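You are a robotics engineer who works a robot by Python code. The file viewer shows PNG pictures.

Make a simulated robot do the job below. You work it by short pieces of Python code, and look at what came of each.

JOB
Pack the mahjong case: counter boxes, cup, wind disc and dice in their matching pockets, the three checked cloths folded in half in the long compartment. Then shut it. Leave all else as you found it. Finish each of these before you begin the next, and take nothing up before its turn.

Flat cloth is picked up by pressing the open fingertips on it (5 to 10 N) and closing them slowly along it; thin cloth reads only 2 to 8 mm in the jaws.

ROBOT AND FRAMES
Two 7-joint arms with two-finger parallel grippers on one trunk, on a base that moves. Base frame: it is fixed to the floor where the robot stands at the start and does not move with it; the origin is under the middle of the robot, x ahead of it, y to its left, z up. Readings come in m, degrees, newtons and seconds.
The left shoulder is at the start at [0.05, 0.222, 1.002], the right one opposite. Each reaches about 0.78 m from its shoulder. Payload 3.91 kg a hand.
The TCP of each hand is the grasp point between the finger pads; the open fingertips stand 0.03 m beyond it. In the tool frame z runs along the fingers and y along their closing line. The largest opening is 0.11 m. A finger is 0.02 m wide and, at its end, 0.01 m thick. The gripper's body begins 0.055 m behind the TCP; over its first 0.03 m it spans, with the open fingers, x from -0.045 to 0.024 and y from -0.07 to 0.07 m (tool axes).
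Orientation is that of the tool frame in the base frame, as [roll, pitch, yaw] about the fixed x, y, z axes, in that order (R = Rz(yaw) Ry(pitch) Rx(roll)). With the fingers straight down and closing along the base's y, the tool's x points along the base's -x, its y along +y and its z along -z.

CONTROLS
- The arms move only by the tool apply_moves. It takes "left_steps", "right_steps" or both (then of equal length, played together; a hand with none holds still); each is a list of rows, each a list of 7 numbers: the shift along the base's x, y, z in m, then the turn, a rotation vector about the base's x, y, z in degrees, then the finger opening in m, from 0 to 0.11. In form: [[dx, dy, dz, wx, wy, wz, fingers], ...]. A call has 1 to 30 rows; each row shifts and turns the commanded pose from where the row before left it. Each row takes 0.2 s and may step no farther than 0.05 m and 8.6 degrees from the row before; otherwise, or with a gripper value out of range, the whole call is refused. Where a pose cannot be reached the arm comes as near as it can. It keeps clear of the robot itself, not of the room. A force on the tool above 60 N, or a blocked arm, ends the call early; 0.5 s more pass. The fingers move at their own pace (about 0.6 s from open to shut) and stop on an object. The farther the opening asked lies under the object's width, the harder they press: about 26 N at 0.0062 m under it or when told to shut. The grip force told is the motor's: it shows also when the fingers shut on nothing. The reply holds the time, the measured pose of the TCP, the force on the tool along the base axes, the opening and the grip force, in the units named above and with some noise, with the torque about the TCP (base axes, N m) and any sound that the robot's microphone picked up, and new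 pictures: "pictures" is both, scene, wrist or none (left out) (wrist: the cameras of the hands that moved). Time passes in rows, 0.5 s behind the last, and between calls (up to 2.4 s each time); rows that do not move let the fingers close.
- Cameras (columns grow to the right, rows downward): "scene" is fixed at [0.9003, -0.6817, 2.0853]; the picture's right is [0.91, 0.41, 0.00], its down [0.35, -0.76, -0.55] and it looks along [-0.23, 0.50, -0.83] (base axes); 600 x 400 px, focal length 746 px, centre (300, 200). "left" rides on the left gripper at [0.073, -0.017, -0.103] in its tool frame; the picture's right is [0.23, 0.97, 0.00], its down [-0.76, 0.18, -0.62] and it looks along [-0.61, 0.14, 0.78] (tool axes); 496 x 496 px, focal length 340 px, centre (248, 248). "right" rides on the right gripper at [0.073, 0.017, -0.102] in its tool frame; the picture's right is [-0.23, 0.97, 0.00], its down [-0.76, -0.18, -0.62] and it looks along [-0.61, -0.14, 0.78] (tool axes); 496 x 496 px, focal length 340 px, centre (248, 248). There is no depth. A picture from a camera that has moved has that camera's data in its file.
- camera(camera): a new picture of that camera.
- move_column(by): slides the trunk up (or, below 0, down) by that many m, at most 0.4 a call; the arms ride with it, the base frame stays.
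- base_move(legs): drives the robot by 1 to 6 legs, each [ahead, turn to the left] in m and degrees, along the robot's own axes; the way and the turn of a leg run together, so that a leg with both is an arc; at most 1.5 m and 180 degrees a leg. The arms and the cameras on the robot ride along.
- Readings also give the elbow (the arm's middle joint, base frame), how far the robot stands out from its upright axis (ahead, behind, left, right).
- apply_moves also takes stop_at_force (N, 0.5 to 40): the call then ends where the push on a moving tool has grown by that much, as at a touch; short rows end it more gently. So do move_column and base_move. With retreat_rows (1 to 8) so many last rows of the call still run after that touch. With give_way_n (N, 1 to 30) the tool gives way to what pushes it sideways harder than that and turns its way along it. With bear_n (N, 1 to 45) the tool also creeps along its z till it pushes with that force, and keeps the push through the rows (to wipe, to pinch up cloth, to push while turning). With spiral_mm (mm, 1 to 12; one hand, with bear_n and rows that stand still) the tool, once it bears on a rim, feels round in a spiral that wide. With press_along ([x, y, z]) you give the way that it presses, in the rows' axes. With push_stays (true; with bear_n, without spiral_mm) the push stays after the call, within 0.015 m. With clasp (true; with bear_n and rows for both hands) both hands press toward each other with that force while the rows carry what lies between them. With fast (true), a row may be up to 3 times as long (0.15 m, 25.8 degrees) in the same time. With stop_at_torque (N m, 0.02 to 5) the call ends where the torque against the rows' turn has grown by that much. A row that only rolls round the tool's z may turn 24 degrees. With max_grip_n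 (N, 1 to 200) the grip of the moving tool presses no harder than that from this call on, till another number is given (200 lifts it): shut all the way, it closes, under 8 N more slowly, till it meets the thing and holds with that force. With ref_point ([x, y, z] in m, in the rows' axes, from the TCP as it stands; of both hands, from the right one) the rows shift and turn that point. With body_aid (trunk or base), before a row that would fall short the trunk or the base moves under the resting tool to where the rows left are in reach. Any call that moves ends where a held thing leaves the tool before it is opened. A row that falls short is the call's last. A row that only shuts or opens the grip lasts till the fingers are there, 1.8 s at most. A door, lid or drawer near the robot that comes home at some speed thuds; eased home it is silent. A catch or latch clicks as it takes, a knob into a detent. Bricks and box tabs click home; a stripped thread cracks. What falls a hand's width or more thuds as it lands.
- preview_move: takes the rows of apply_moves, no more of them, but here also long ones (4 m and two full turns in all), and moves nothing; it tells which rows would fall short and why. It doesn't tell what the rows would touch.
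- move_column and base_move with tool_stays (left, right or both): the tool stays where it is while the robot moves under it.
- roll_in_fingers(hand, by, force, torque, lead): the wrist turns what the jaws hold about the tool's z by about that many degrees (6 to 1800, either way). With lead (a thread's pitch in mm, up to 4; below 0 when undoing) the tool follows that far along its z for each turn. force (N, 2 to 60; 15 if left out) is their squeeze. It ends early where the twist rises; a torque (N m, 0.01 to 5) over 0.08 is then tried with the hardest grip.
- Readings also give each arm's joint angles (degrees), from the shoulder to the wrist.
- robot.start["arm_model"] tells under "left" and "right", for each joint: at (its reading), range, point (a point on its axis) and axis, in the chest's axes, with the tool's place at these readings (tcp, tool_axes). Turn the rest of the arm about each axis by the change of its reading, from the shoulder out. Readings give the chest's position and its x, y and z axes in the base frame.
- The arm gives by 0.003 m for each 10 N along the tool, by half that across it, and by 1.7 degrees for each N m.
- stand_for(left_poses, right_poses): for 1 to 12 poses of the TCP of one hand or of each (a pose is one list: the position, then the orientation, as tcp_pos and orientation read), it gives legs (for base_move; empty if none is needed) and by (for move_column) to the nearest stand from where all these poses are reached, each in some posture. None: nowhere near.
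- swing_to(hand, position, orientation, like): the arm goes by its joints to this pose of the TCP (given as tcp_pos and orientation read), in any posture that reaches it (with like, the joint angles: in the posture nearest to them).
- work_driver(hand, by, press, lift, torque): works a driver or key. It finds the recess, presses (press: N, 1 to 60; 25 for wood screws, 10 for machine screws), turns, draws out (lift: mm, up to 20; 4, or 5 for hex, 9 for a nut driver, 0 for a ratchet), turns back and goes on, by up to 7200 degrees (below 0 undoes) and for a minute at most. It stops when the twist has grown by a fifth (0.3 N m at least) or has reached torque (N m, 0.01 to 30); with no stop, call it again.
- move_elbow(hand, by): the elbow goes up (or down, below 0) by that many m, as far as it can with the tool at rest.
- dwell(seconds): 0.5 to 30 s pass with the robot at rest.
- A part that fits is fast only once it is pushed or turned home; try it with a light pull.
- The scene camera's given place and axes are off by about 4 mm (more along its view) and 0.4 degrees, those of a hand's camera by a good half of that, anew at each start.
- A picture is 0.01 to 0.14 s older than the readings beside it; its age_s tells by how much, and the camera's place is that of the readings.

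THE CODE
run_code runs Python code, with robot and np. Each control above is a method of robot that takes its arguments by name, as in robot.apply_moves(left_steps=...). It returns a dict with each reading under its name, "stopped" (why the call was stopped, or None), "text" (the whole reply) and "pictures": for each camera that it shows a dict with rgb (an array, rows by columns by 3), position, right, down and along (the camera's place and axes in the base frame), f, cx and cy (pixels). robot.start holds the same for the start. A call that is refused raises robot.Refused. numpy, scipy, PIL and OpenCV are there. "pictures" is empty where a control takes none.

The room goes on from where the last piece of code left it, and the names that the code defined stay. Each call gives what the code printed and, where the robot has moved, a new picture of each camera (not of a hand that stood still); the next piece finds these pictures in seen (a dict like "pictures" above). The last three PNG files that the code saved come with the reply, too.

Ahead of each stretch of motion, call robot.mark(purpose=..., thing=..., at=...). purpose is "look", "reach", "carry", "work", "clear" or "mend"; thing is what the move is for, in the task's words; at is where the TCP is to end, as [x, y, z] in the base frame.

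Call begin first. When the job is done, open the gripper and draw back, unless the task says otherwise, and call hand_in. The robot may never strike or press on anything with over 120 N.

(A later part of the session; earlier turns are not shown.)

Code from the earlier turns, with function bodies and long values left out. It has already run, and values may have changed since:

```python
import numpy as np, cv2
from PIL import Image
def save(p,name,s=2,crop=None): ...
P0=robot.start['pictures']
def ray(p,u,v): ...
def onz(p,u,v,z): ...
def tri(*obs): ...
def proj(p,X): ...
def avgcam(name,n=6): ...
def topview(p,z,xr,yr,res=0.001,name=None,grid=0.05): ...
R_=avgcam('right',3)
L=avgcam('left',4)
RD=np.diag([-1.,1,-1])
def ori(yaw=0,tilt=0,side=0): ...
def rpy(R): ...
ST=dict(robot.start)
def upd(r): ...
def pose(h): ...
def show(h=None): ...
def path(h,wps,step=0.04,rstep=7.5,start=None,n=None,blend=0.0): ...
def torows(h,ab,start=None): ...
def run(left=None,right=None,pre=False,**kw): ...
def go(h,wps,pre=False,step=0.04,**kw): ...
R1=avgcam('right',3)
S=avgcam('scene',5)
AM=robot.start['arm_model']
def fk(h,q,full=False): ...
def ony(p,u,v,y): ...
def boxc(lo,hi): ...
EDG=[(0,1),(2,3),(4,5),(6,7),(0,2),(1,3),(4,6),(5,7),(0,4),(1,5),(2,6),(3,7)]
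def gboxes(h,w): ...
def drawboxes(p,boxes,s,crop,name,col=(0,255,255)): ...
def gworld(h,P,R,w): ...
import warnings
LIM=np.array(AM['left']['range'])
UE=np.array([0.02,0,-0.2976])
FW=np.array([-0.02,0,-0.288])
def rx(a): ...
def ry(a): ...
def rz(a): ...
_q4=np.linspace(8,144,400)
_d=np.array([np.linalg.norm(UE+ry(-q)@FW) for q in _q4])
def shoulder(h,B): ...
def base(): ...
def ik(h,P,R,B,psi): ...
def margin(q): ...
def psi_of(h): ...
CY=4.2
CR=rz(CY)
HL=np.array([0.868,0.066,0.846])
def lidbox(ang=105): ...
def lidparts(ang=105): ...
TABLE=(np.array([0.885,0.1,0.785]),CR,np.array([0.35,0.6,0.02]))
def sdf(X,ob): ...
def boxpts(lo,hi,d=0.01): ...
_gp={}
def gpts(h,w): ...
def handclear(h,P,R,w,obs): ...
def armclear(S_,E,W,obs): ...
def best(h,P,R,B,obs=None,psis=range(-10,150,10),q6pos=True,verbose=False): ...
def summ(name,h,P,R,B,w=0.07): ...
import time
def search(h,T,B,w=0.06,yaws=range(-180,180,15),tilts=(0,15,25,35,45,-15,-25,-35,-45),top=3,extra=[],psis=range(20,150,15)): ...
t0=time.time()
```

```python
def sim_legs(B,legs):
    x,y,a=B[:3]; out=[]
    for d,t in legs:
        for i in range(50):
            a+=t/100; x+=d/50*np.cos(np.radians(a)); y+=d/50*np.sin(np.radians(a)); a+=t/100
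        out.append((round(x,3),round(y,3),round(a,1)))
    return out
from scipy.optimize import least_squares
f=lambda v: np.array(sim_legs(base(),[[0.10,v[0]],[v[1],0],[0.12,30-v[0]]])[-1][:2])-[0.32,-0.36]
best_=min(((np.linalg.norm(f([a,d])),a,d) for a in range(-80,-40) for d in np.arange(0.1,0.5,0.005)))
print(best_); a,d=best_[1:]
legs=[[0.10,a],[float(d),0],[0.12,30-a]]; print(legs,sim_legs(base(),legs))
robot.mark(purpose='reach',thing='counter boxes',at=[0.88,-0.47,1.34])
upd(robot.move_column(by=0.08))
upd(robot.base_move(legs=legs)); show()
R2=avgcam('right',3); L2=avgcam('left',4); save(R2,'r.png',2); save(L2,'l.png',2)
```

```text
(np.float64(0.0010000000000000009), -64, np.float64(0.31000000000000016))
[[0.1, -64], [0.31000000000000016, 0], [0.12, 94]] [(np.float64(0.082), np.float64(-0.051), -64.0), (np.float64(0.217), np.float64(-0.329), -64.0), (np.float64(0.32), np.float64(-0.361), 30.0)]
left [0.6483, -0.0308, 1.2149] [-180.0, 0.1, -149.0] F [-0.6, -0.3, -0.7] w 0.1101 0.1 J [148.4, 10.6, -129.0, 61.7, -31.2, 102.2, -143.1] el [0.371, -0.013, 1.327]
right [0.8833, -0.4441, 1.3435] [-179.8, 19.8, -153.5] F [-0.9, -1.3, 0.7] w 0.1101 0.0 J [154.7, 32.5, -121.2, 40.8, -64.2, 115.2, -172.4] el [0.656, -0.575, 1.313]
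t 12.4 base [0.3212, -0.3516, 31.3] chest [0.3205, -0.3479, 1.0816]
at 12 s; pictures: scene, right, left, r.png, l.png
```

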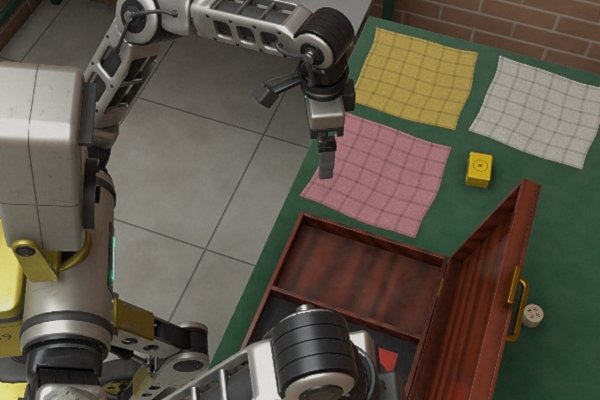

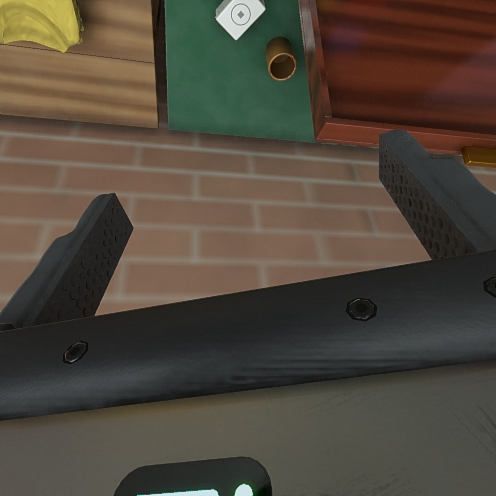

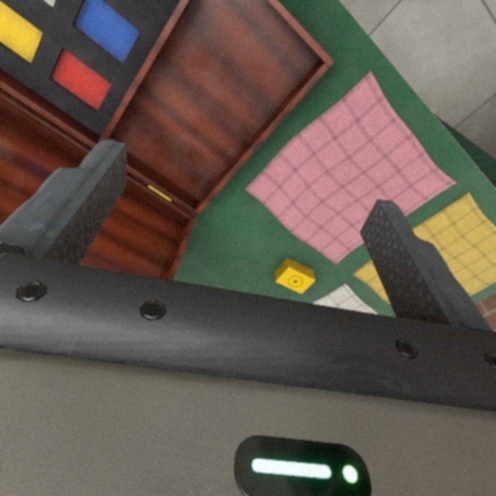

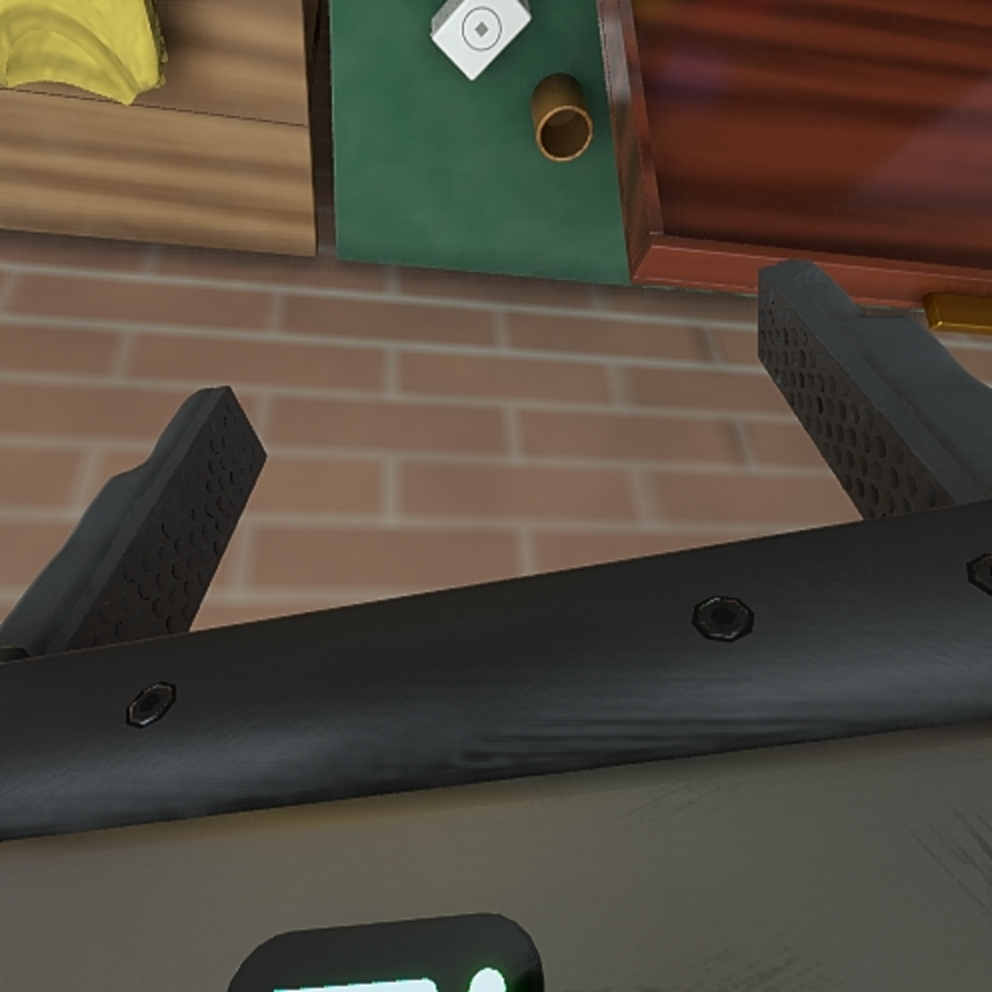

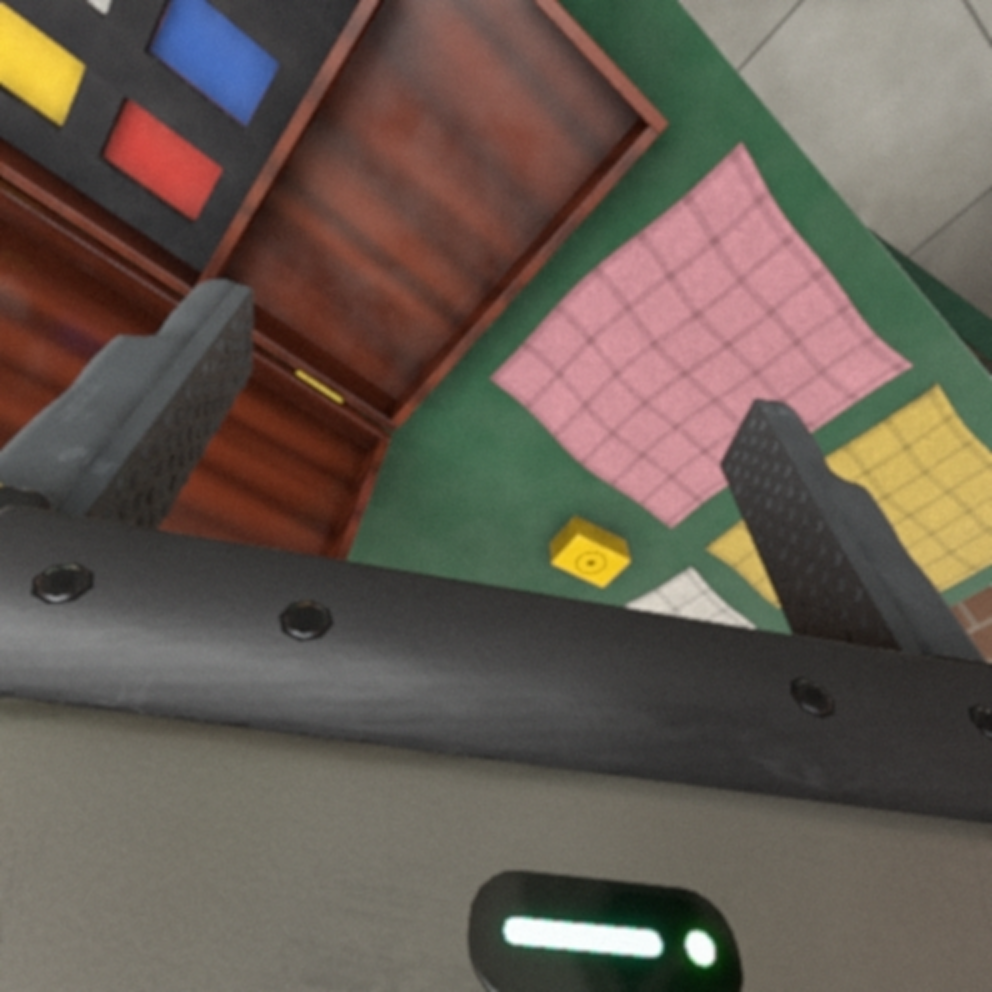

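```python
print('white top centre',tri((R1,603/2,432/2),(R2,482/2,29/2)))
print('yellow top centre',tri((S,1440/3,496/3),(L2,590/2,562/2)))
print('cup base',onz(R2,556/2,100/2,0.805),'rim',[onz(R2,564/2,133/2,z) for z in(0.85,0.86,0.87)])
print('lid corner',[onz(R2,633/2,278/2,z) for z in (1.13,1.14,1.15)],[onz(R2,650/2,235/2,z) for z in (1.13,1.14,1.15)])
print('table far right corner',tri((R1,567/2,522/2),(R2,338/2,259/2)))
robot.mark(purpose='reach',thing='counter boxes',at=[0.995,-0.376,1.343])
upd(robot.base_move(legs=[[0.13,0]])); show()
R3=avgcam('right',3); L3=avgcam('left',4); save(R3,'r.png',2); save(L3,'l.png',2)
```

```text
white top centre (array([ 1.0215, -0.3797,  0.8288]), [0.0007, 0.0007])
yellow top centre (array([0.859 , 0.2994, 0.8494]), [0.0002, 0.0002])
cup base [ 1.0721 -0.2998  0.805 ] rim [array([ 1.0756, -0.2972,  0.85  ]), array([ 1.0704, -0.3003,  0.86  ]), array([ 1.0652, -0.3035,  0.87  ])]
lid corner [array([ 0.9979, -0.3227,  1.13  ]), array([ 0.9904, -0.328 ,  1.14  ]), array([ 0.9828, -0.3333,  1.15  ])] [array([ 0.9711, -0.3252,  1.13  ]), array([ 0.9645, -0.3304,  1.14  ]), array([ 0.9579, -0.3357,  1.15  ])]
table far right corner (array([ 1.2894, -0.4772,  0.791 ]), [0.0004, 0.0004])
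STOPPED stopped in leg 1: the robot was blocked (the scanner: something stands in the base's way); the commanded pose is now the measured one
left [0.6525, -0.0279, 1.2148] [-180.0, 0.1, -149.0] F [0.0, 0.7, -0.6] w 0.1101 0.0 J [148.4, 10.6, -129.0, 61.7, -31.2, 102.3, -143.1] el [0.375, -0.01, 1.327]
right [0.8877, -0.441, 1.3434] [-179.8, 19.8, -153.5] F [-0.4, -2.4, 0.8] w 0.1101 0.1 J [154.7, 32.5, -121.2, 40.8, -64.1, 115.2, -172.4] el [0.66, -0.572, 1.312]
t 14.9 base [0.3225, -0.3461, 31.0] chest [0.3248, -0.3451, 1.0816]
  > stops so far: 1
  > stopped in leg 1: the robot was blocked (the scanner: something stands in the base's way); the commanded pose is now the measured one
at 15 s; pictures: scene, right, left, r.png, l.png
```

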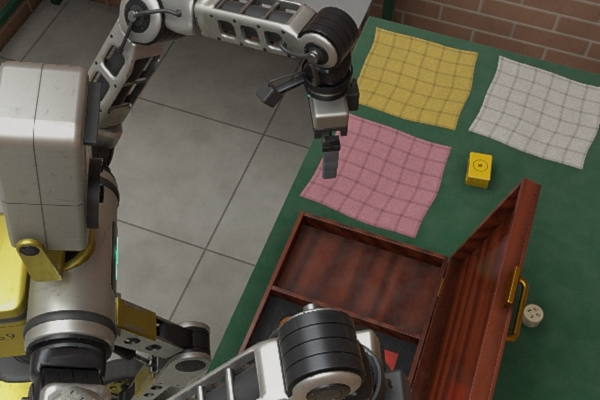

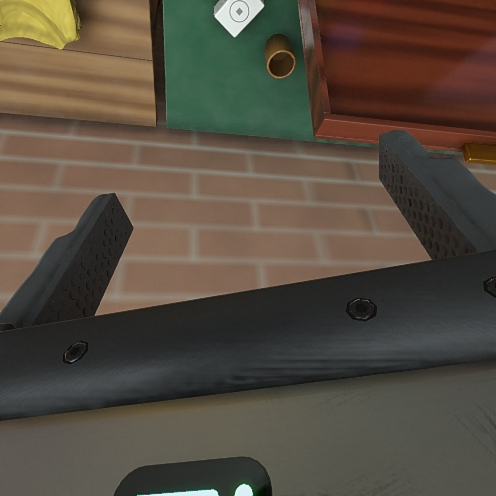

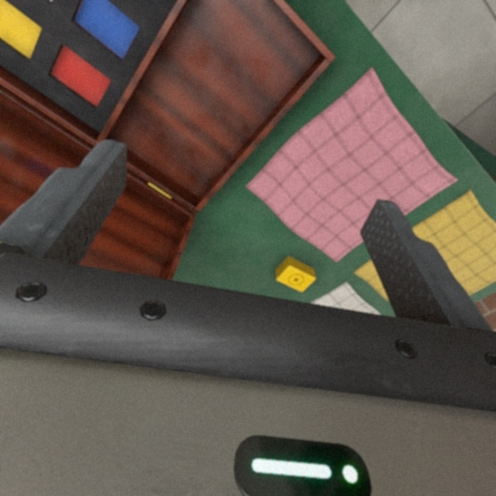

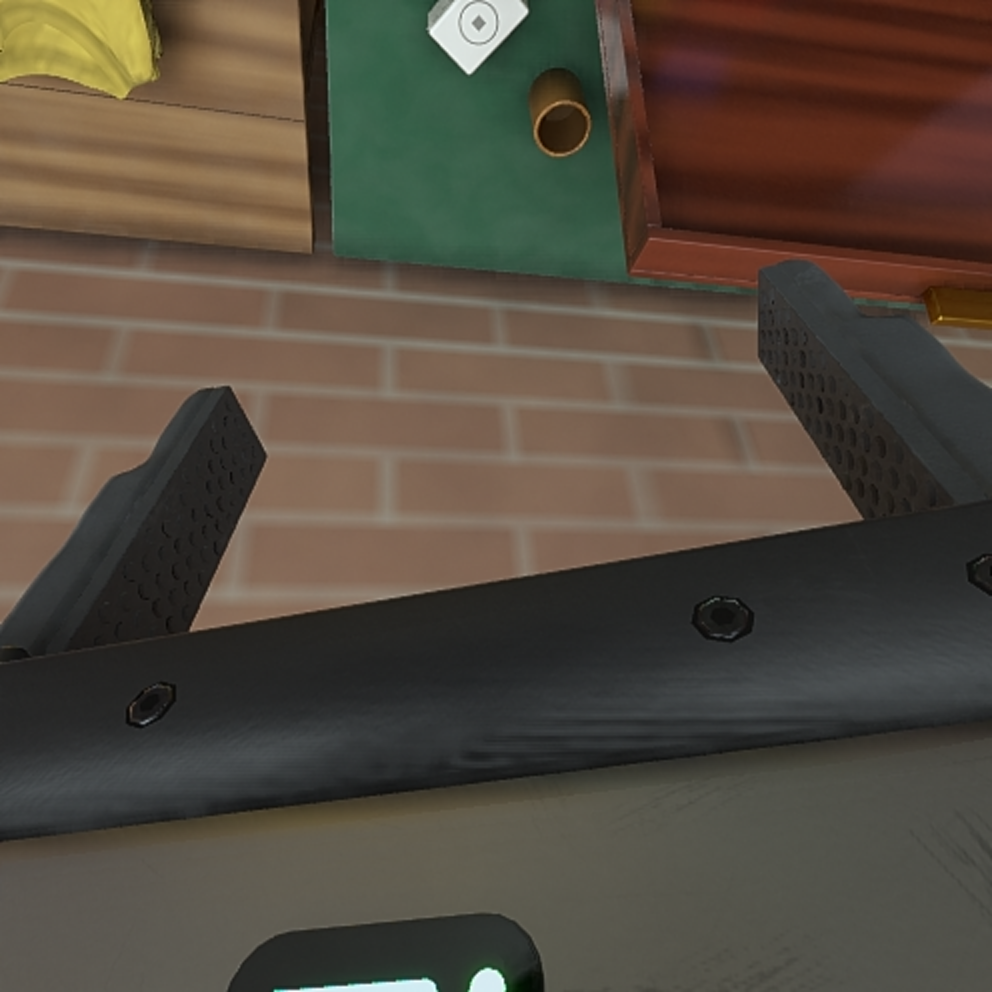

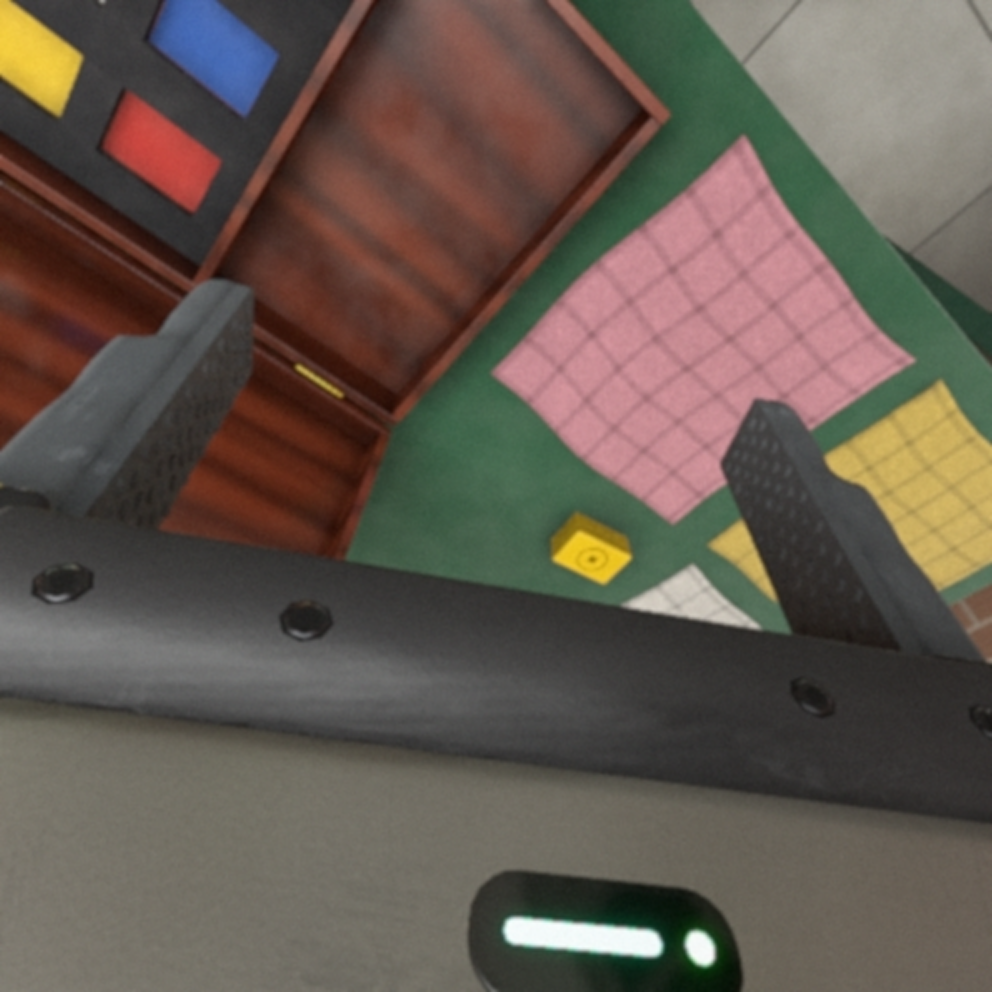

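```python
S2=avgcam('scene',5); save(S2,'a.png',5,(0,220,280,400))
drawboxes(S2,gworld('left',*pose('left'),0.11),6,(230,40,390,200),'b.png')
print(ST['stands out'])
print('leg feet',onz(R_,360/2,247/2,0),onz(R_,316/2,262/2,0),onz(L,795/2,168/2,0),onz(L,817/2,100/2,0),onz(L,103/2,45/2,0))
save(R_,'c.png',6,(90,100,270,250))
```

```text
[0.49, 0.29, 0.34, 0.44]
leg feet [ 0.5976 -0.4878  0.    ] [ 0.6051 -0.5814 -0.    ] [0.5318 0.6404 0.    ] [0.4327 0.6251 0.    ] [ 0.6134 -0.4728  0.    ]
at 15 s; pictures: a.png, b.png, c.png
```

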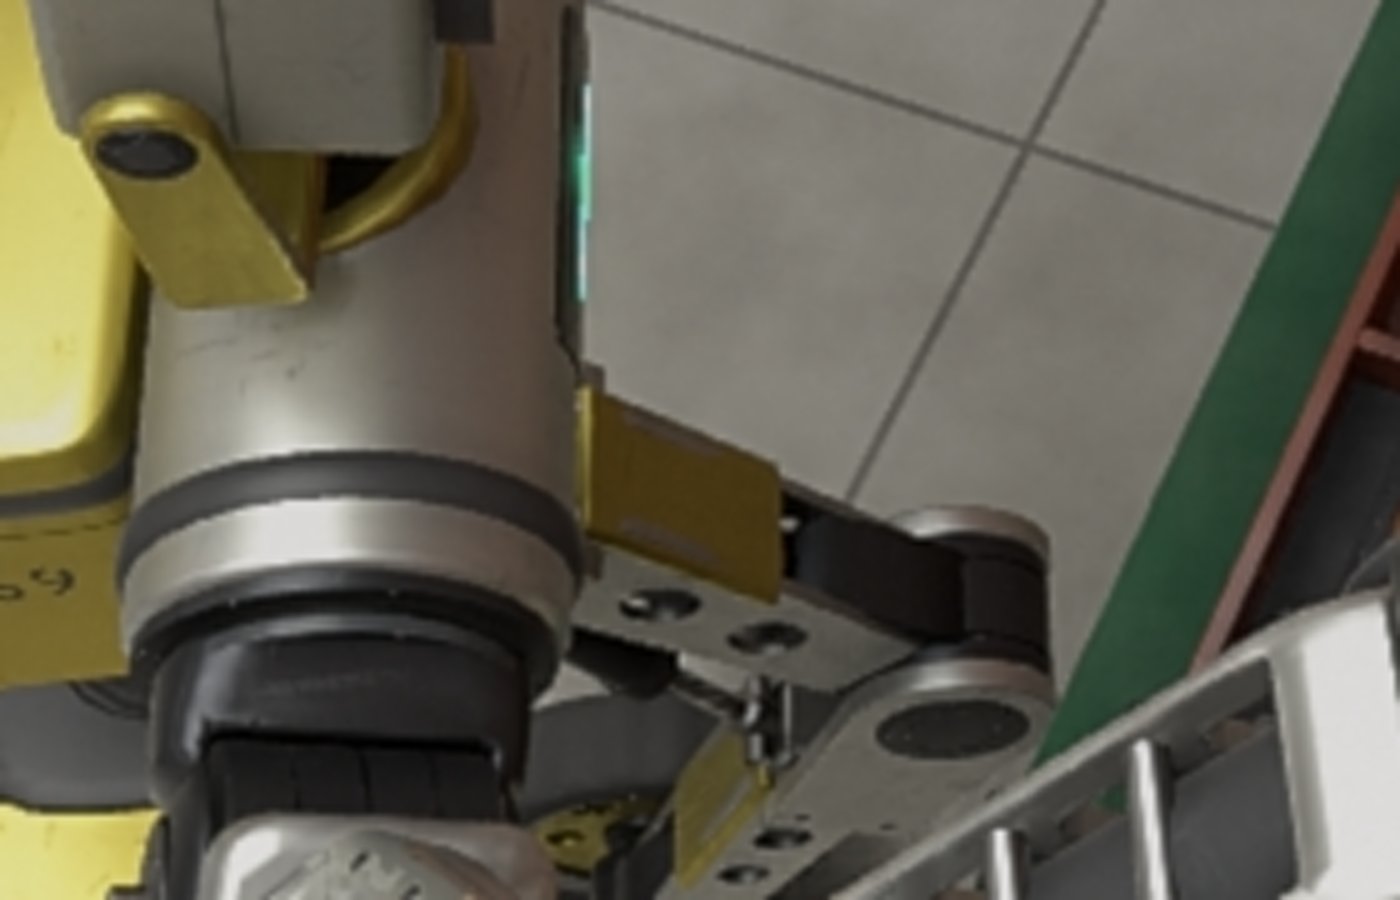

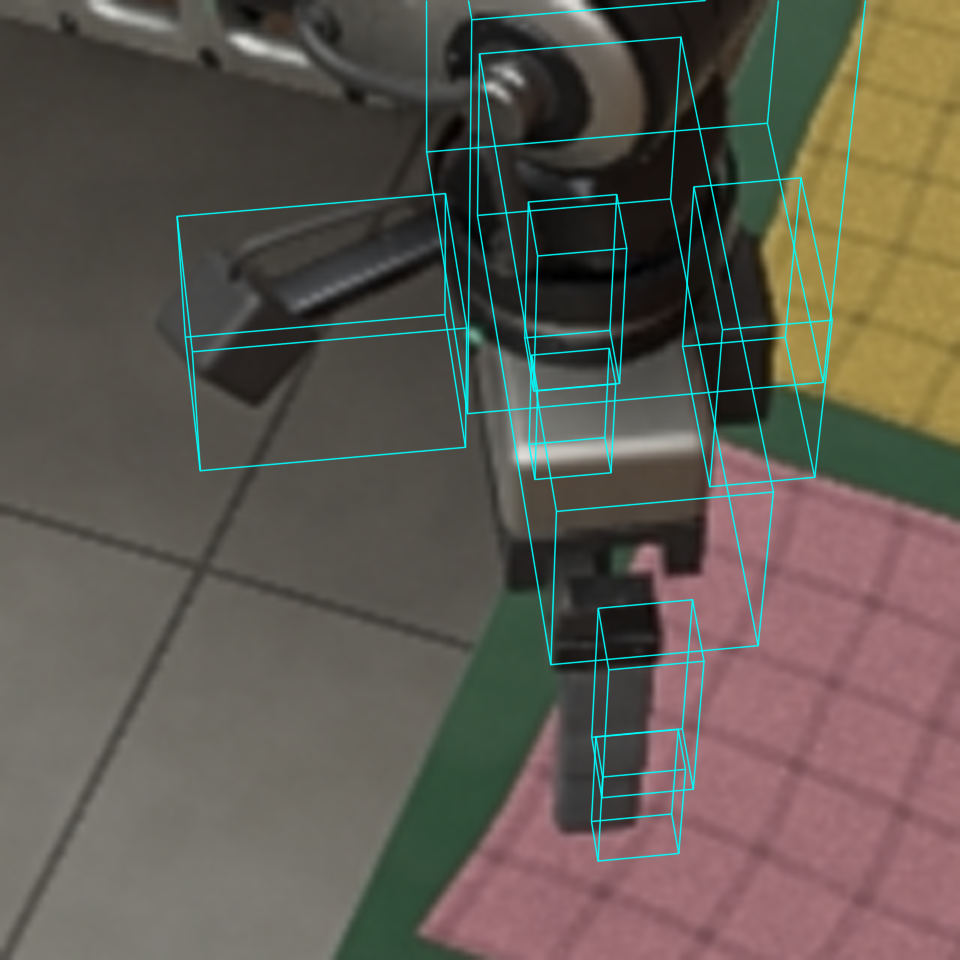

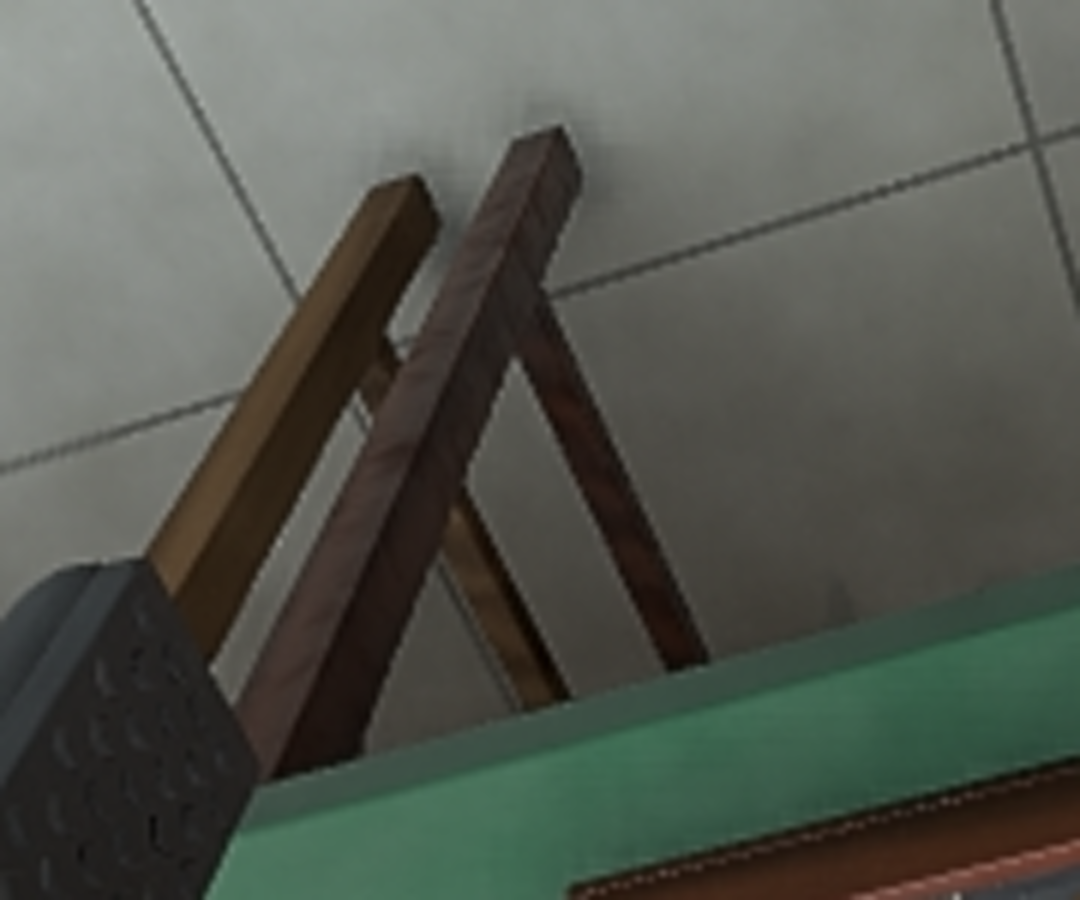

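```python
def sf(left=None,right=None):
    kw={}
    if left: kw['left_poses']=[list(map(float,list(p)+rpy(R))) for p,R in left]
    if right: kw['right_poses']=[list(map(float,list(p)+rpy(R))) for p,R in right]
    try:
        r=robot.stand_for(**kw)
    except Exception as e: print('ERR',e); return
    legs=r.get('legs'); print(r['text'].replace('\n',' | '), '->', [tuple(map(float,x)) for x in sim_legs(base(),legs)][-1:] if legs else None); return r
r=sf(right=[([1.07,-0.30,0.85],ori(-60,-25))]); print(r.keys())
sf(right=[([1.07,-0.30,0.85],ori(0,0))])
sf(right=[([1.1,0.0,0.85],ori(0,0))])
sf(left=[([1.05,0.03,0.84],ori(0,0))])
sf(left=[([1.2,0.2,0.84],ori(0,0))])
sf(left=[([0.86,0.3,0.84],ori(10,0))])
sf(left=[([1.0,0.3,0.84],ori(10,0))],right=[([1.0,-0.14,0.84],ori(0,0))])
```

```text
legs: [[0.0, 26.6], [0.1677, 0.0], [0.0, -26.6]] | by: -0.2 -> [(0.412, -0.205, 31.0)]
dict_keys(['stopped', 'text', 'legs', 'by', 'pictures'])
legs: [[0.0, 45.0], [0.1061, 0.0], [0.0, -30.0]] | by: 0.0 -> [(0.348, -0.243, 46.0)]
legs: [[0.0, 26.6], [0.1677, 0.0], [0.0, 33.4]] | by: -0.2 -> [(0.412, -0.205, 91.0)]
legs: [[0.0, 26.6], [0.1677, 0.0], [0.0, -86.6]] | by: -0.2 -> [(0.412, -0.205, -29.0)]
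legs: None | by: None -> None
legs: [[0.0, 45.0], [0.3182, 0.0], [0.0, -75.0]] | by: 0.0 -> [(0.399, -0.037, 1.0)]
legs: [[0.0, 45.0], [0.4243, 0.0], [0.0, -75.0]] | by: -0.2 -> [(0.425, 0.066, 1.0)]
at 15 s; pictures: scene
```

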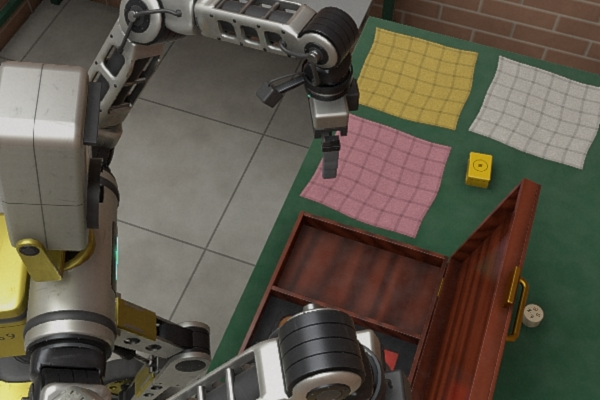

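```python
for z in (0.835,0.845):
    print(z,'white',onz(R1,603/2,432/2,z),onz(R2,482/2,29/2,z),'blue',onz(R1,220+343/5,960/5,z))
wc=[onz(R1,220+u/5,v/5,0.84) for u,v in [(397,1027),(476,1043),(425,1121),(344,1112)]]
bc=[onz(R1,220+u/5,v/5,0.84) for u,v in [(328,897),(416,916),(358,1010),(270,996)]]
def rectfit(c):
    c=np.array(c)[:,:2]; a=(c[1]-c[0]+c[2]-c[3])/2; b=(c[3]-c[0]+c[2]-c[1])/2
    return np.round(c.mean(0),4),round(float(np.linalg.norm(a)),4),round(float(np.degrees(np.arctan2(a[1],a[0]))),1),round(float(np.linalg.norm(b)),4),round(float(np.degrees(np.arctan2(b[1],b[0]))),1)
print(rectfit(wc),rectfit(bc))
print(rectfit([onz(S,400+u/5,130+v/5,0.845) for u,v in [(352,109),(463,125),(451,251),(338,232)]]))
for B in [(0.43,-0.20,15,1.08),(0.43,-0.20,28,1.08),(0.43,-0.20,40,1.08)]:
    print(B)
    print(' cup',search('right',(1.072,-0.30,0.84),B,w=0.065))
    print(' white',search('right',(1.015,-0.38,0.83),B,w=0.085,yaws=[54,-126],tilts=(15,25,-15,-25)))
    print(' blue',search('right',(0.915,-0.39,0.83),B,w=0.085,yaws=[54,-126],tilts=(15,25,-15,-25)))
    print(' yel',search('left',(0.859,0.30,0.83),B,w=0.085,yaws=[10],tilts=(0,10,20)))
    print(' yel place',search('left',(0.835,-0.265,0.84),B,w=0.075,yaws=[4],tilts=(0,10,20)))
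    print(' red?',search('right',(1.03,-0.2,0.83),B,w=0.06))
```

```text
0.835 white [ 1.0134 -0.3786  0.835 ] [ 1.0187 -0.3814  0.835 ] blue [ 0.9146 -0.3912  0.835 ]
0.845 white [ 0.9997 -0.378   0.845 ] [ 1.0146 -0.383   0.845 ] blue [ 0.903  -0.3903  0.845 ]
(array([ 1.0047, -0.3768]), 0.0432, 54.4, 0.0645, -32.4) (array([ 0.9064, -0.3905]), 0.0427, 53.7, 0.0638, -34.9)
(array([0.8595, 0.3025]), 0.0458, 13.3, 0.0651, -77.8)
(0.43, -0.2, 15, 1.08)
 cup [(0.065, 105, 35, 80, 34, 0.571), (0.065, -75, -35, 80, 34, 0.571), (0.058, 90, 45, 80, 49, 0.546)]
 white [(0.02, 54, 25, 35, 9, 0.436), (0.02, -126, -25, 35, 9, 0.436), (0.014, 54, 15, 35, 5, 0.452)]
 blue [(0.029, 54, 25, 35, 13, 0.34), (0.025, 54, 15, 35, 7, 0.353), (0.023, -126, -25, 35, 13, 0.34)]
 yel [(0.163, 10, 20, 35, 2, 0.455), (0.163, 10, 10, 50, 1, 0.486), (0.163, 10, 0, 80, 3, 0.518)]
 yel place [(0.046, 4, 20, 50, 2, 0.457), (0.042, 4, 10, 50, 2, 0.482), (0.028, 4, 0, 65, 3, 0.508)]
 red? [(0.015, 105, 45, 80, 47, 0.545), (0.015, -75, -45, 80, 47, 0.545), (0.011, 90, 45, 95, 55, 0.508)]
(0.43, -0.2, 28, 1.08)
 cup [(0.072, 105, 45, 80, 38, 0.544), (0.072, -75, -45, 80, 38, 0.544), (0.066, 120, 35, 95, 23, 0.558)]
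 white [(0.02, 54, 25, 20, 10, 0.399), (0.02, -126, -25, 20, 10, 0.399), (0.014, 54, 15, 20, 7, 0.412)]
 blue [(0.029, 54, 25, 20, 1, 0.306), (0.025, 54, 15, 20, 6, 0.316), (0.023, -126, -25, 20, 1, 0.306)]
 yel [(0.163, 10, 20, 50, 2, 0.502)]
 yel place []
 red? [(0.025, 105, 45, 95, 47, 0.501), (0.025, -75, -45, 95, 47, 0.501), (0.019, 120, 45, 95, 33, 0.537)]
(0.43, -0.2, 40, 1.08)
 cup [(0.083, 120, 45, 80, 25, 0.549), (0.083, -60, -45, 80, 25, 0.549), (0.075, 120, 35, 95, 25, 0.528)]
 white [(0.02, 54, 25, 20, 4, 0.376), (0.02, -126, -25, 20, 4, 0.376), (0.014, 54, 15, 20, 6, 0.386)]
 blue [(0.029, 54, 25, 20, 12, 0.288), (0.025, 54, 15, 20, 9, 0.293), (0.023, -126, -25, 20, 12, 0.288)]
 yel []
 yel place []
 red? [(0.028, 105, 45, 95, 48, 0.468), (0.028, -75, -45, 95, 48, 0.468), (0.027, 120, 45, 95, 35, 0.503)]
at 15 s; pictures: none, as the robot has not moved
```

```python
for B in [(0.44,-0.16,4,1.05),(0.45,-0.18,8,1.05),(0.45,-0.18,8,1.08)]:
    print(B)
    print(' cup',search('right',(1.072,-0.30,0.84),B,w=0.065,tilts=(0,15,25,35),top=5))
    print(' disc',search('left',(1.055,0.02,0.82),B,w=0.055,tilts=(0,15,25,35),top=5))
    print(' white',search('right',(1.01,-0.38,0.83),B,w=0.085,yaws=[56],tilts=(15,25,35)))
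    print(' blue',search('right',(0.91,-0.39,0.83),B,w=0.085,yaws=[54],tilts=(15,25,35)))
    print(' yel',search('left',(0.859,0.30,0.83),B,w=0.085,yaws=[12],tilts=(0,10,20)))
    print(' yel place',search('left',(0.835,-0.265,0.84),B,w=0.075,yaws=[4],tilts=(0,10,20)))
    print(' red?',search('right',(1.03,-0.2,0.83),B,w=0.06))
```

```text
(0.44, -0.16, 4, 1.05)
 cup [(0.051, 90, 35, 80, 39, 0.57), (0.036, 90, 25, 80, 38, 0.567), (0.036, 75, 25, 95, 41, 0.545), (0.035, 75, 35, 80, 46, 0.539), (0.022, 60, 35, 65, 26, 0.51)]
 disc [(0.033, -75, 35, 80, 46, 0.558), (0.025, -60, 35, 80, 39, 0.529), (0.007, -75, 25, 80, 43, 0.561), (0.003, -45, 35, 80, 11, 0.503), (0.003, -60, 25, 95, 31, 0.54)]
 white [(0.028, 56, 35, 35, 4, 0.453), (0.019, 56, 25, 50, 2, 0.463), (0.013, 56, 15, 50, 5, 0.478)]
 blue [(0.032, 54, 25, 35, 6, 0.365), (0.031, 54, 35, 35, 10, 0.356), (0.026, 54, 15, 35, 3, 0.378)]
 yel [(0.163, 12, 0, 35, 3, 0.451), (0.162, 12, 20, 20, 1, 0.386), (0.162, 12, 10, 35, 9, 0.418)]
 yel place [(0.046, 4, 20, 35, 2, 0.444), (0.042, 4, 10, 35, 3, 0.465), (0.028, 4, 0, 35, 3, 0.489)]
 red? [(0.004, 90, 45, 95, 51, 0.531), (0.004, -90, -45, 95, 51, 0.531), (-0.001, 105, 45, 80, 38, 0.568)]
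(0.45, -0.18, 8, 1.05)
 cup [(0.061, 105, 35, 80, 30, 0.574), (0.051, 90, 35, 80, 45, 0.544), (0.044, 90, 25, 95, 36, 0.542), (0.043, 105, 25, 95, 28, 0.565), (0.036, 75, 25, 95, 37, 0.52)]
 disc [(0.027, -75, 35, 80, 42, 0.566), (0.022, -60, 35, 80, 43, 0.537), (0.002, -45, 35, 95, 14, 0.51), (0.001, -75, 25, 80, 38, 0.569), (-0.0, -60, 25, 95, 35, 0.547)]
 white [(0.028, 56, 35, 35, 7, 0.426), (0.019, 56, 25, 35, 3, 0.436), (0.013, 56, 15, 50, 8, 0.451)]
 blue [(0.032, 54, 25, 35, 8, 0.337), (0.031, 54, 35, 35, 12, 0.328), (0.026, 54, 15, 35, 5, 0.351)]
 yel [(0.163, 12, 0, 50, 6, 0.465), (0.162, 12, 20, 35, 12, 0.401), (0.162, 12, 10, 35, 4, 0.433)]
 yel place [(0.046, 4, 20, 35, 2, 0.434), (0.042, 4, 10, 35, 2, 0.457), (0.028, 4, 0, 35, 2, 0.481)]
 red? [(0.015, 105, 45, 95, 40, 0.545), (0.015, -75, -45, 95, 40, 0.545), (0.01, 90, 45, 95, 54, 0.507)]
(0.45, -0.18, 8, 1.08)
 cup [(0.051, 90, 35, 80, 47, 0.547), (0.044, 90, 25, 95, 39, 0.544), (0.041, 105, 25, 80, 35, 0.567), (0.036, 75, 25, 80, 41, 0.522), (0.035, 75, 35, 95, 44, 0.517)]
 disc [(0.025, -75, 35, 95, 41, 0.57), (0.021, -60, 35, 80, 45, 0.541), (0.001, -45, 35, 80, 17, 0.515), (-0.001, -60, 25, 95, 37, 0.55), (-0.001, -75, 25, 80, 37, 0.572)]
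 white [(0.028, 56, 35, 35, 8, 0.43), (0.019, 56, 25, 35, 4, 0.44), (0.013, 56, 15, 50, 2, 0.454)]
 blue [(0.032, 54, 25, 35, 9, 0.341), (0.031, 54, 35, 35, 14, 0.334), (0.026, 54, 15, 35, 6, 0.354)]
 yel [(0.163, 12, 0, 50, 7, 0.467), (0.162, 12, 20, 35, 14, 0.405), (0.162, 12, 10, 35, 6, 0.435)]
 yel place [(0.046, 4, 20, 50, 5, 0.437), (0.042, 4, 10, 50, 6, 0.458), (0.028, 4, 0, 50, 6, 0.483)]
 red? [(0.012, 105, 45, 80, 46, 0.55), (0.012, -75, -45, 80, 46, 0.55), (0.009, 90, 45, 95, 57, 0.513)]
at 15 s; pictures: none, as the robot has not moved
```

```python
legs=[[0,36],[0.125,0],[0.092,-59]]; print(sim_legs(base(),legs))
robot.mark(purpose='reach',thing='counter boxes',at=[0.92,-0.485,1.343])
upd(robot.base_move(legs=legs)); show()
R3=avgcam('right',3); L3=avgcam('left',4); save(R3,'r.png',2); save(L3,'l.png',2)
```

```text
[(np.float64(0.322), np.float64(-0.346), 67.0), (np.float64(0.371), np.float64(-0.231), 67.0), (np.float64(0.441), np.float64(-0.177), 8.0)]
STOPPED stopped in leg 2: the robot was blocked (the scanner: something stands in the base's way); the commanded pose is now the measured one
left [0.4443, 0.2023, 1.2147] [180.0, 0.1, -112.9] F [-0.4, -0.9, -1.3] w 0.1101 0.0 J [148.3, 10.6, -128.8, 61.7, -31.3, 102.3, -143.0] el [0.209, 0.054, 1.326]
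right [0.8774, 0.0071, 1.3431] [-179.8, 19.8, -117.4] F [1.3, -1.8, 0.7] w 0.1101 0.2 J [154.7, 32.6, -121.1, 41.1, -64.2, 115.2, -172.3] el [0.772, -0.233, 1.312]
t 22.3 base [0.3642, -0.2428, 67.0] chest [0.3663, -0.2469, 1.0816]
  > stops so far: 2
  > stopped in leg 2: the robot was blocked (the scanner: something stands in the base's way); the commanded pose is now the measured one
at 22 s; pictures: scene, right, left, r.png, l.png
```

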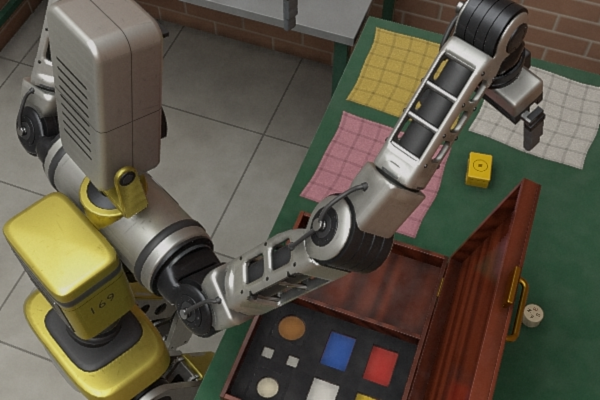

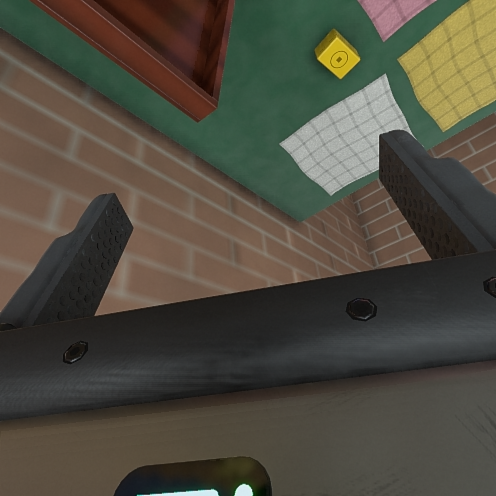

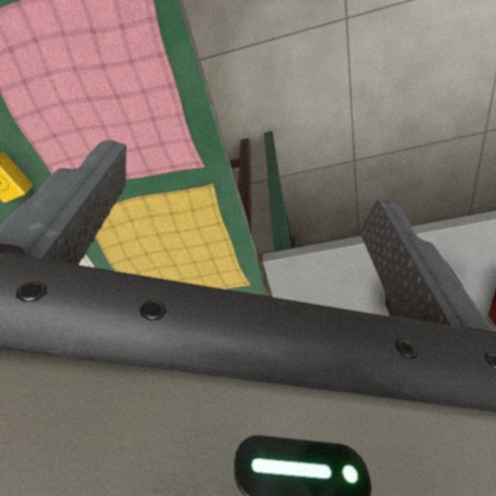

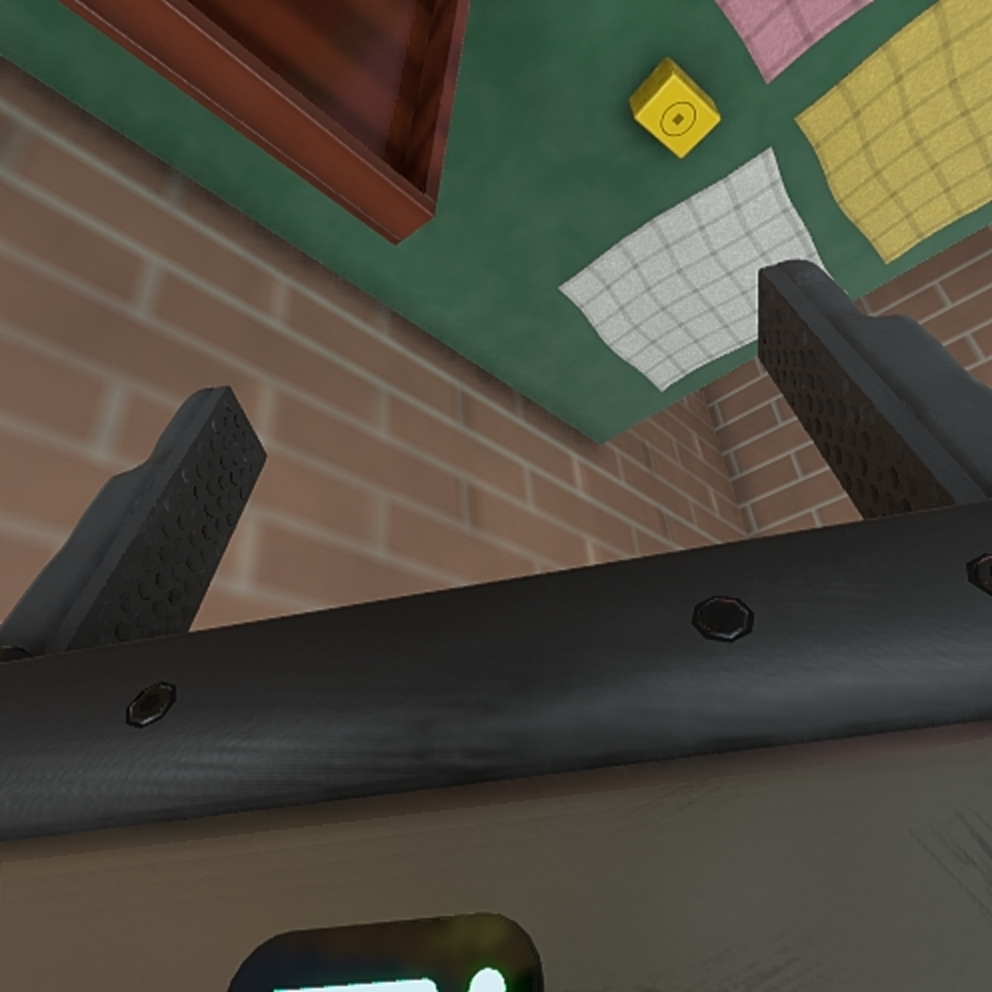

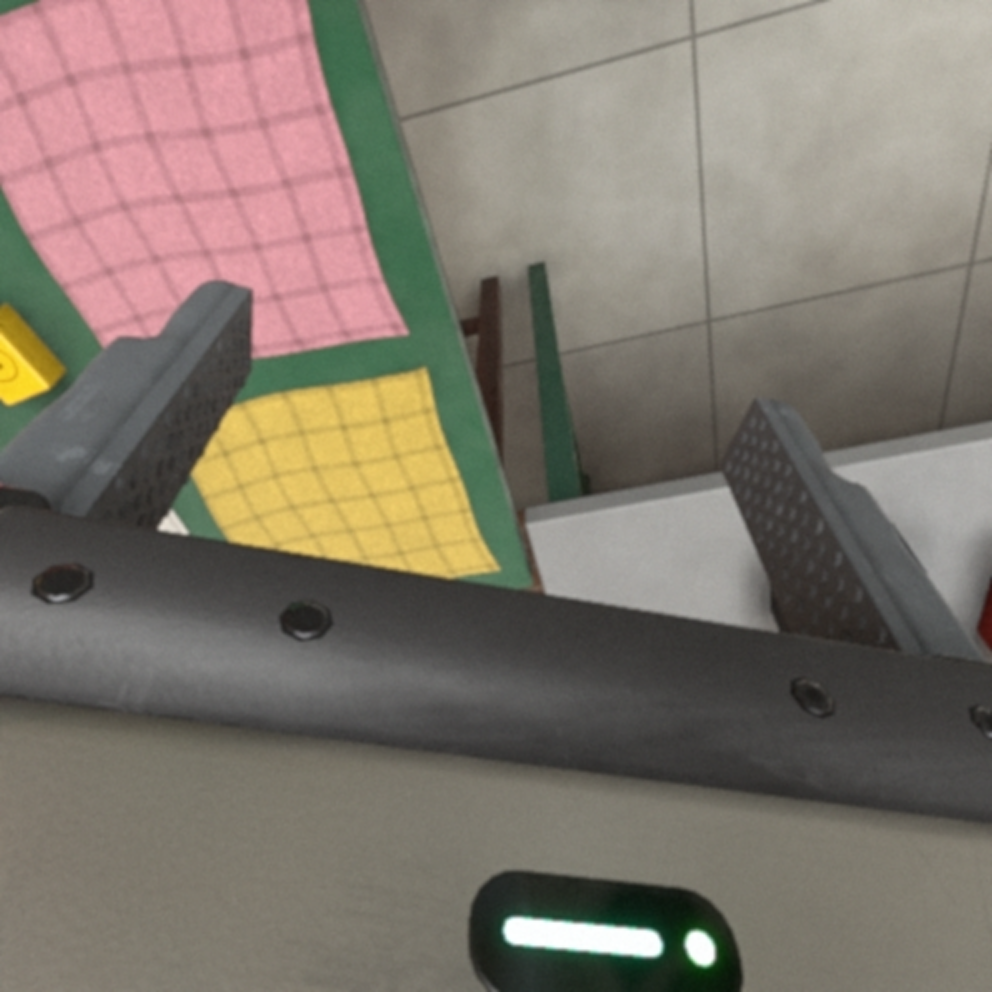

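```python
S3=avgcam('scene',5); save(S3,'a.png',5,(0,180,280,400))
for x in (0.96,0.98,1.0,1.02,1.04,1.06):
    for z in (0.9,1.0):
        print(x,z,end=' '); sf(left=[([x,0.08,z],ori(30,0))],right=[([x+0.03,-0.36,z],ori(-30,0))])
```

```text
0.96 0.9 legs: [[0.075, 0.0], [0.0, -60.0]] | by: 0.0 -> [(0.394, -0.174, 7.0)]
0.96 1.0 legs: [[0.075, 0.0], [0.0, -60.0]] | by: 0.1 -> [(0.394, -0.174, 7.0)]
0.98 0.9 legs: None | by: None -> None
0.98 1.0 legs: None | by: None -> None
1.0 0.9 legs: None | by: None -> None
1.0 1.0 legs: None | by: None -> None
1.02 0.9 legs: None | by: None -> None
1.02 1.0 legs: None | by: None -> None
1.04 0.9 legs: None | by: None -> None
1.04 1.0 legs: None | by: None -> None
1.06 0.9 legs: None | by: None -> None
1.06 1.0 legs: None | by: None -> None
at 22 s; pictures: scene, a.png
```

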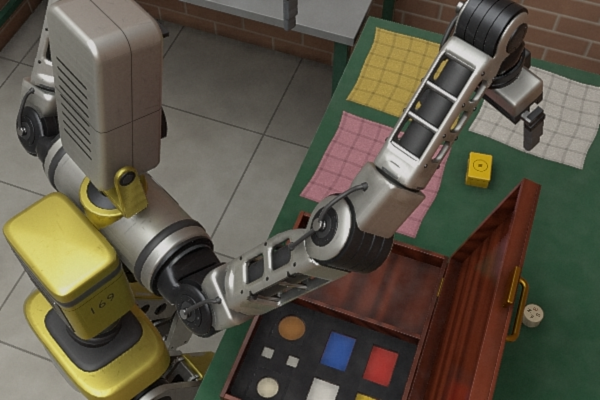

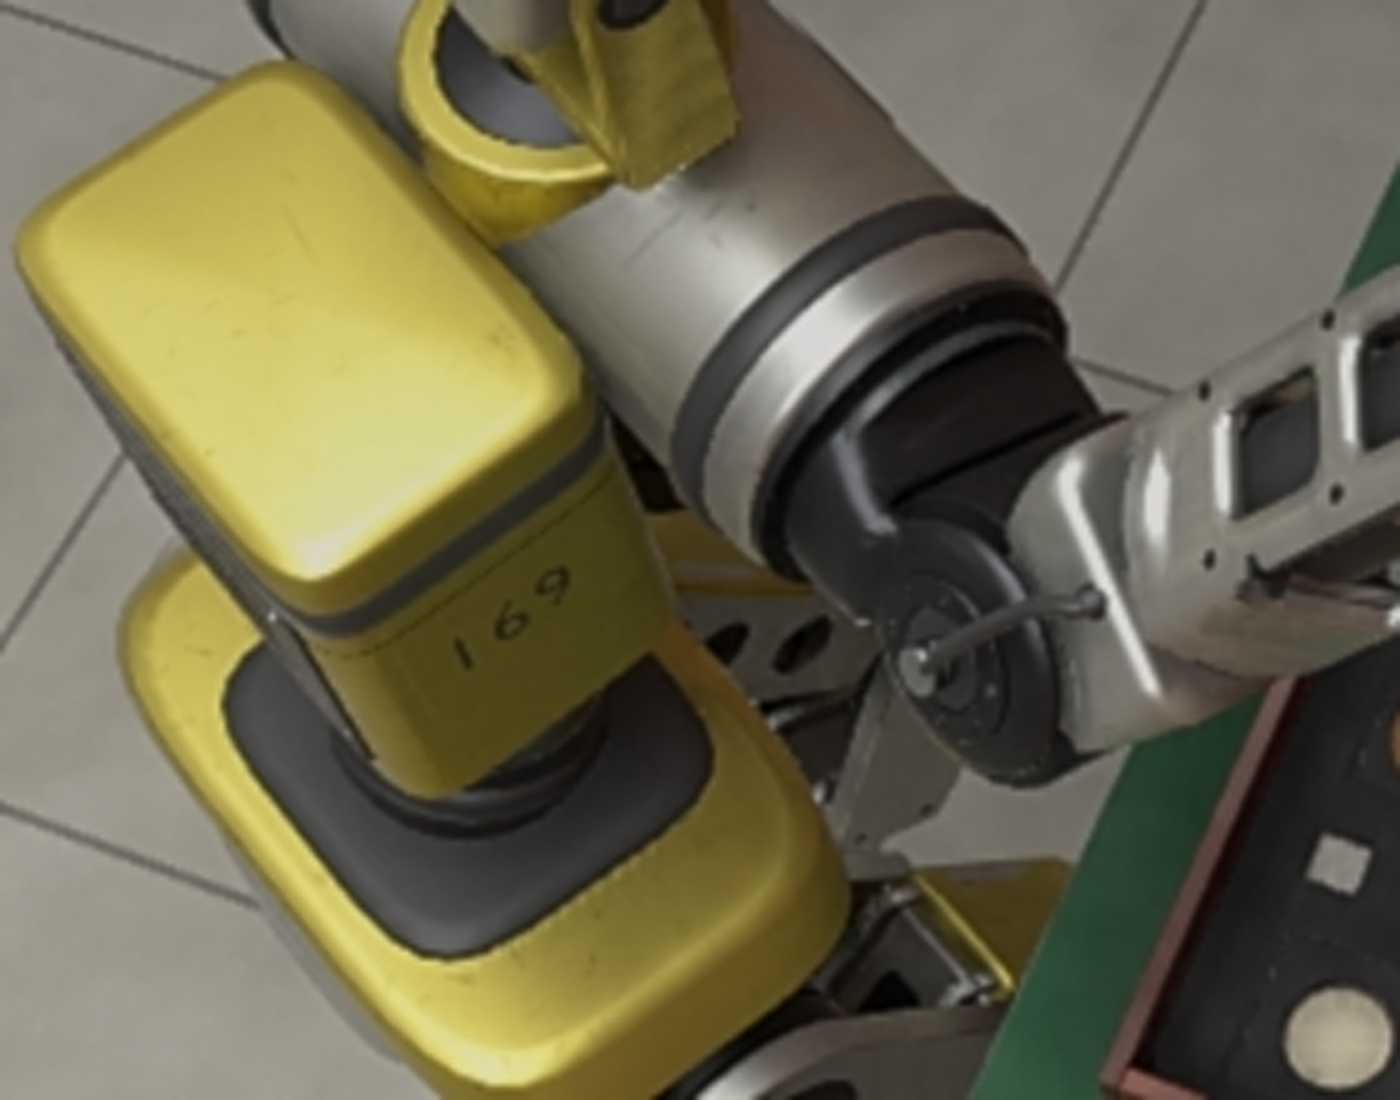

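```python
legs=[[0,-27],[0.06,-33]]; print(sim_legs(base(),legs))
robot.mark(purpose='reach',thing='counter boxes',at=[0.90,-0.535,1.343])
upd(robot.base_move(legs=legs)); show()
R4=avgcam('right',3); L4=avgcam('left',4); save(R4,'r.png',2); save(L4,'l.png',2)
```

```text
[(np.float64(0.364), np.float64(-0.243), 40.0), (np.float64(0.418), np.float64(-0.219), 7.0)]
left [0.8517, -0.07, 1.2149] [180.0, 0.1, -173.4] F [-0.5, 0.8, -0.1] w 0.1101 0.1 J [148.3, 10.6, -128.7, 61.7, -31.4, 102.3, -143.0] el [0.607, 0.062, 1.326]
right [0.8948, -0.5432, 1.3429] [-179.8, 19.8, -177.9] F [-0.6, -1.0, 1.5] w 0.1101 0.0 J [154.7, 32.7, -121.0, 41.2, -64.3, 115.2, -172.2] el [0.634, -0.569, 1.312]
t 25.9 base [0.4235, -0.2229, 6.7] chest [0.4223, -0.2229, 1.0816]
  > stops so far: 2
at 26 s; pictures: scene, right, left, r.png, l.png
```

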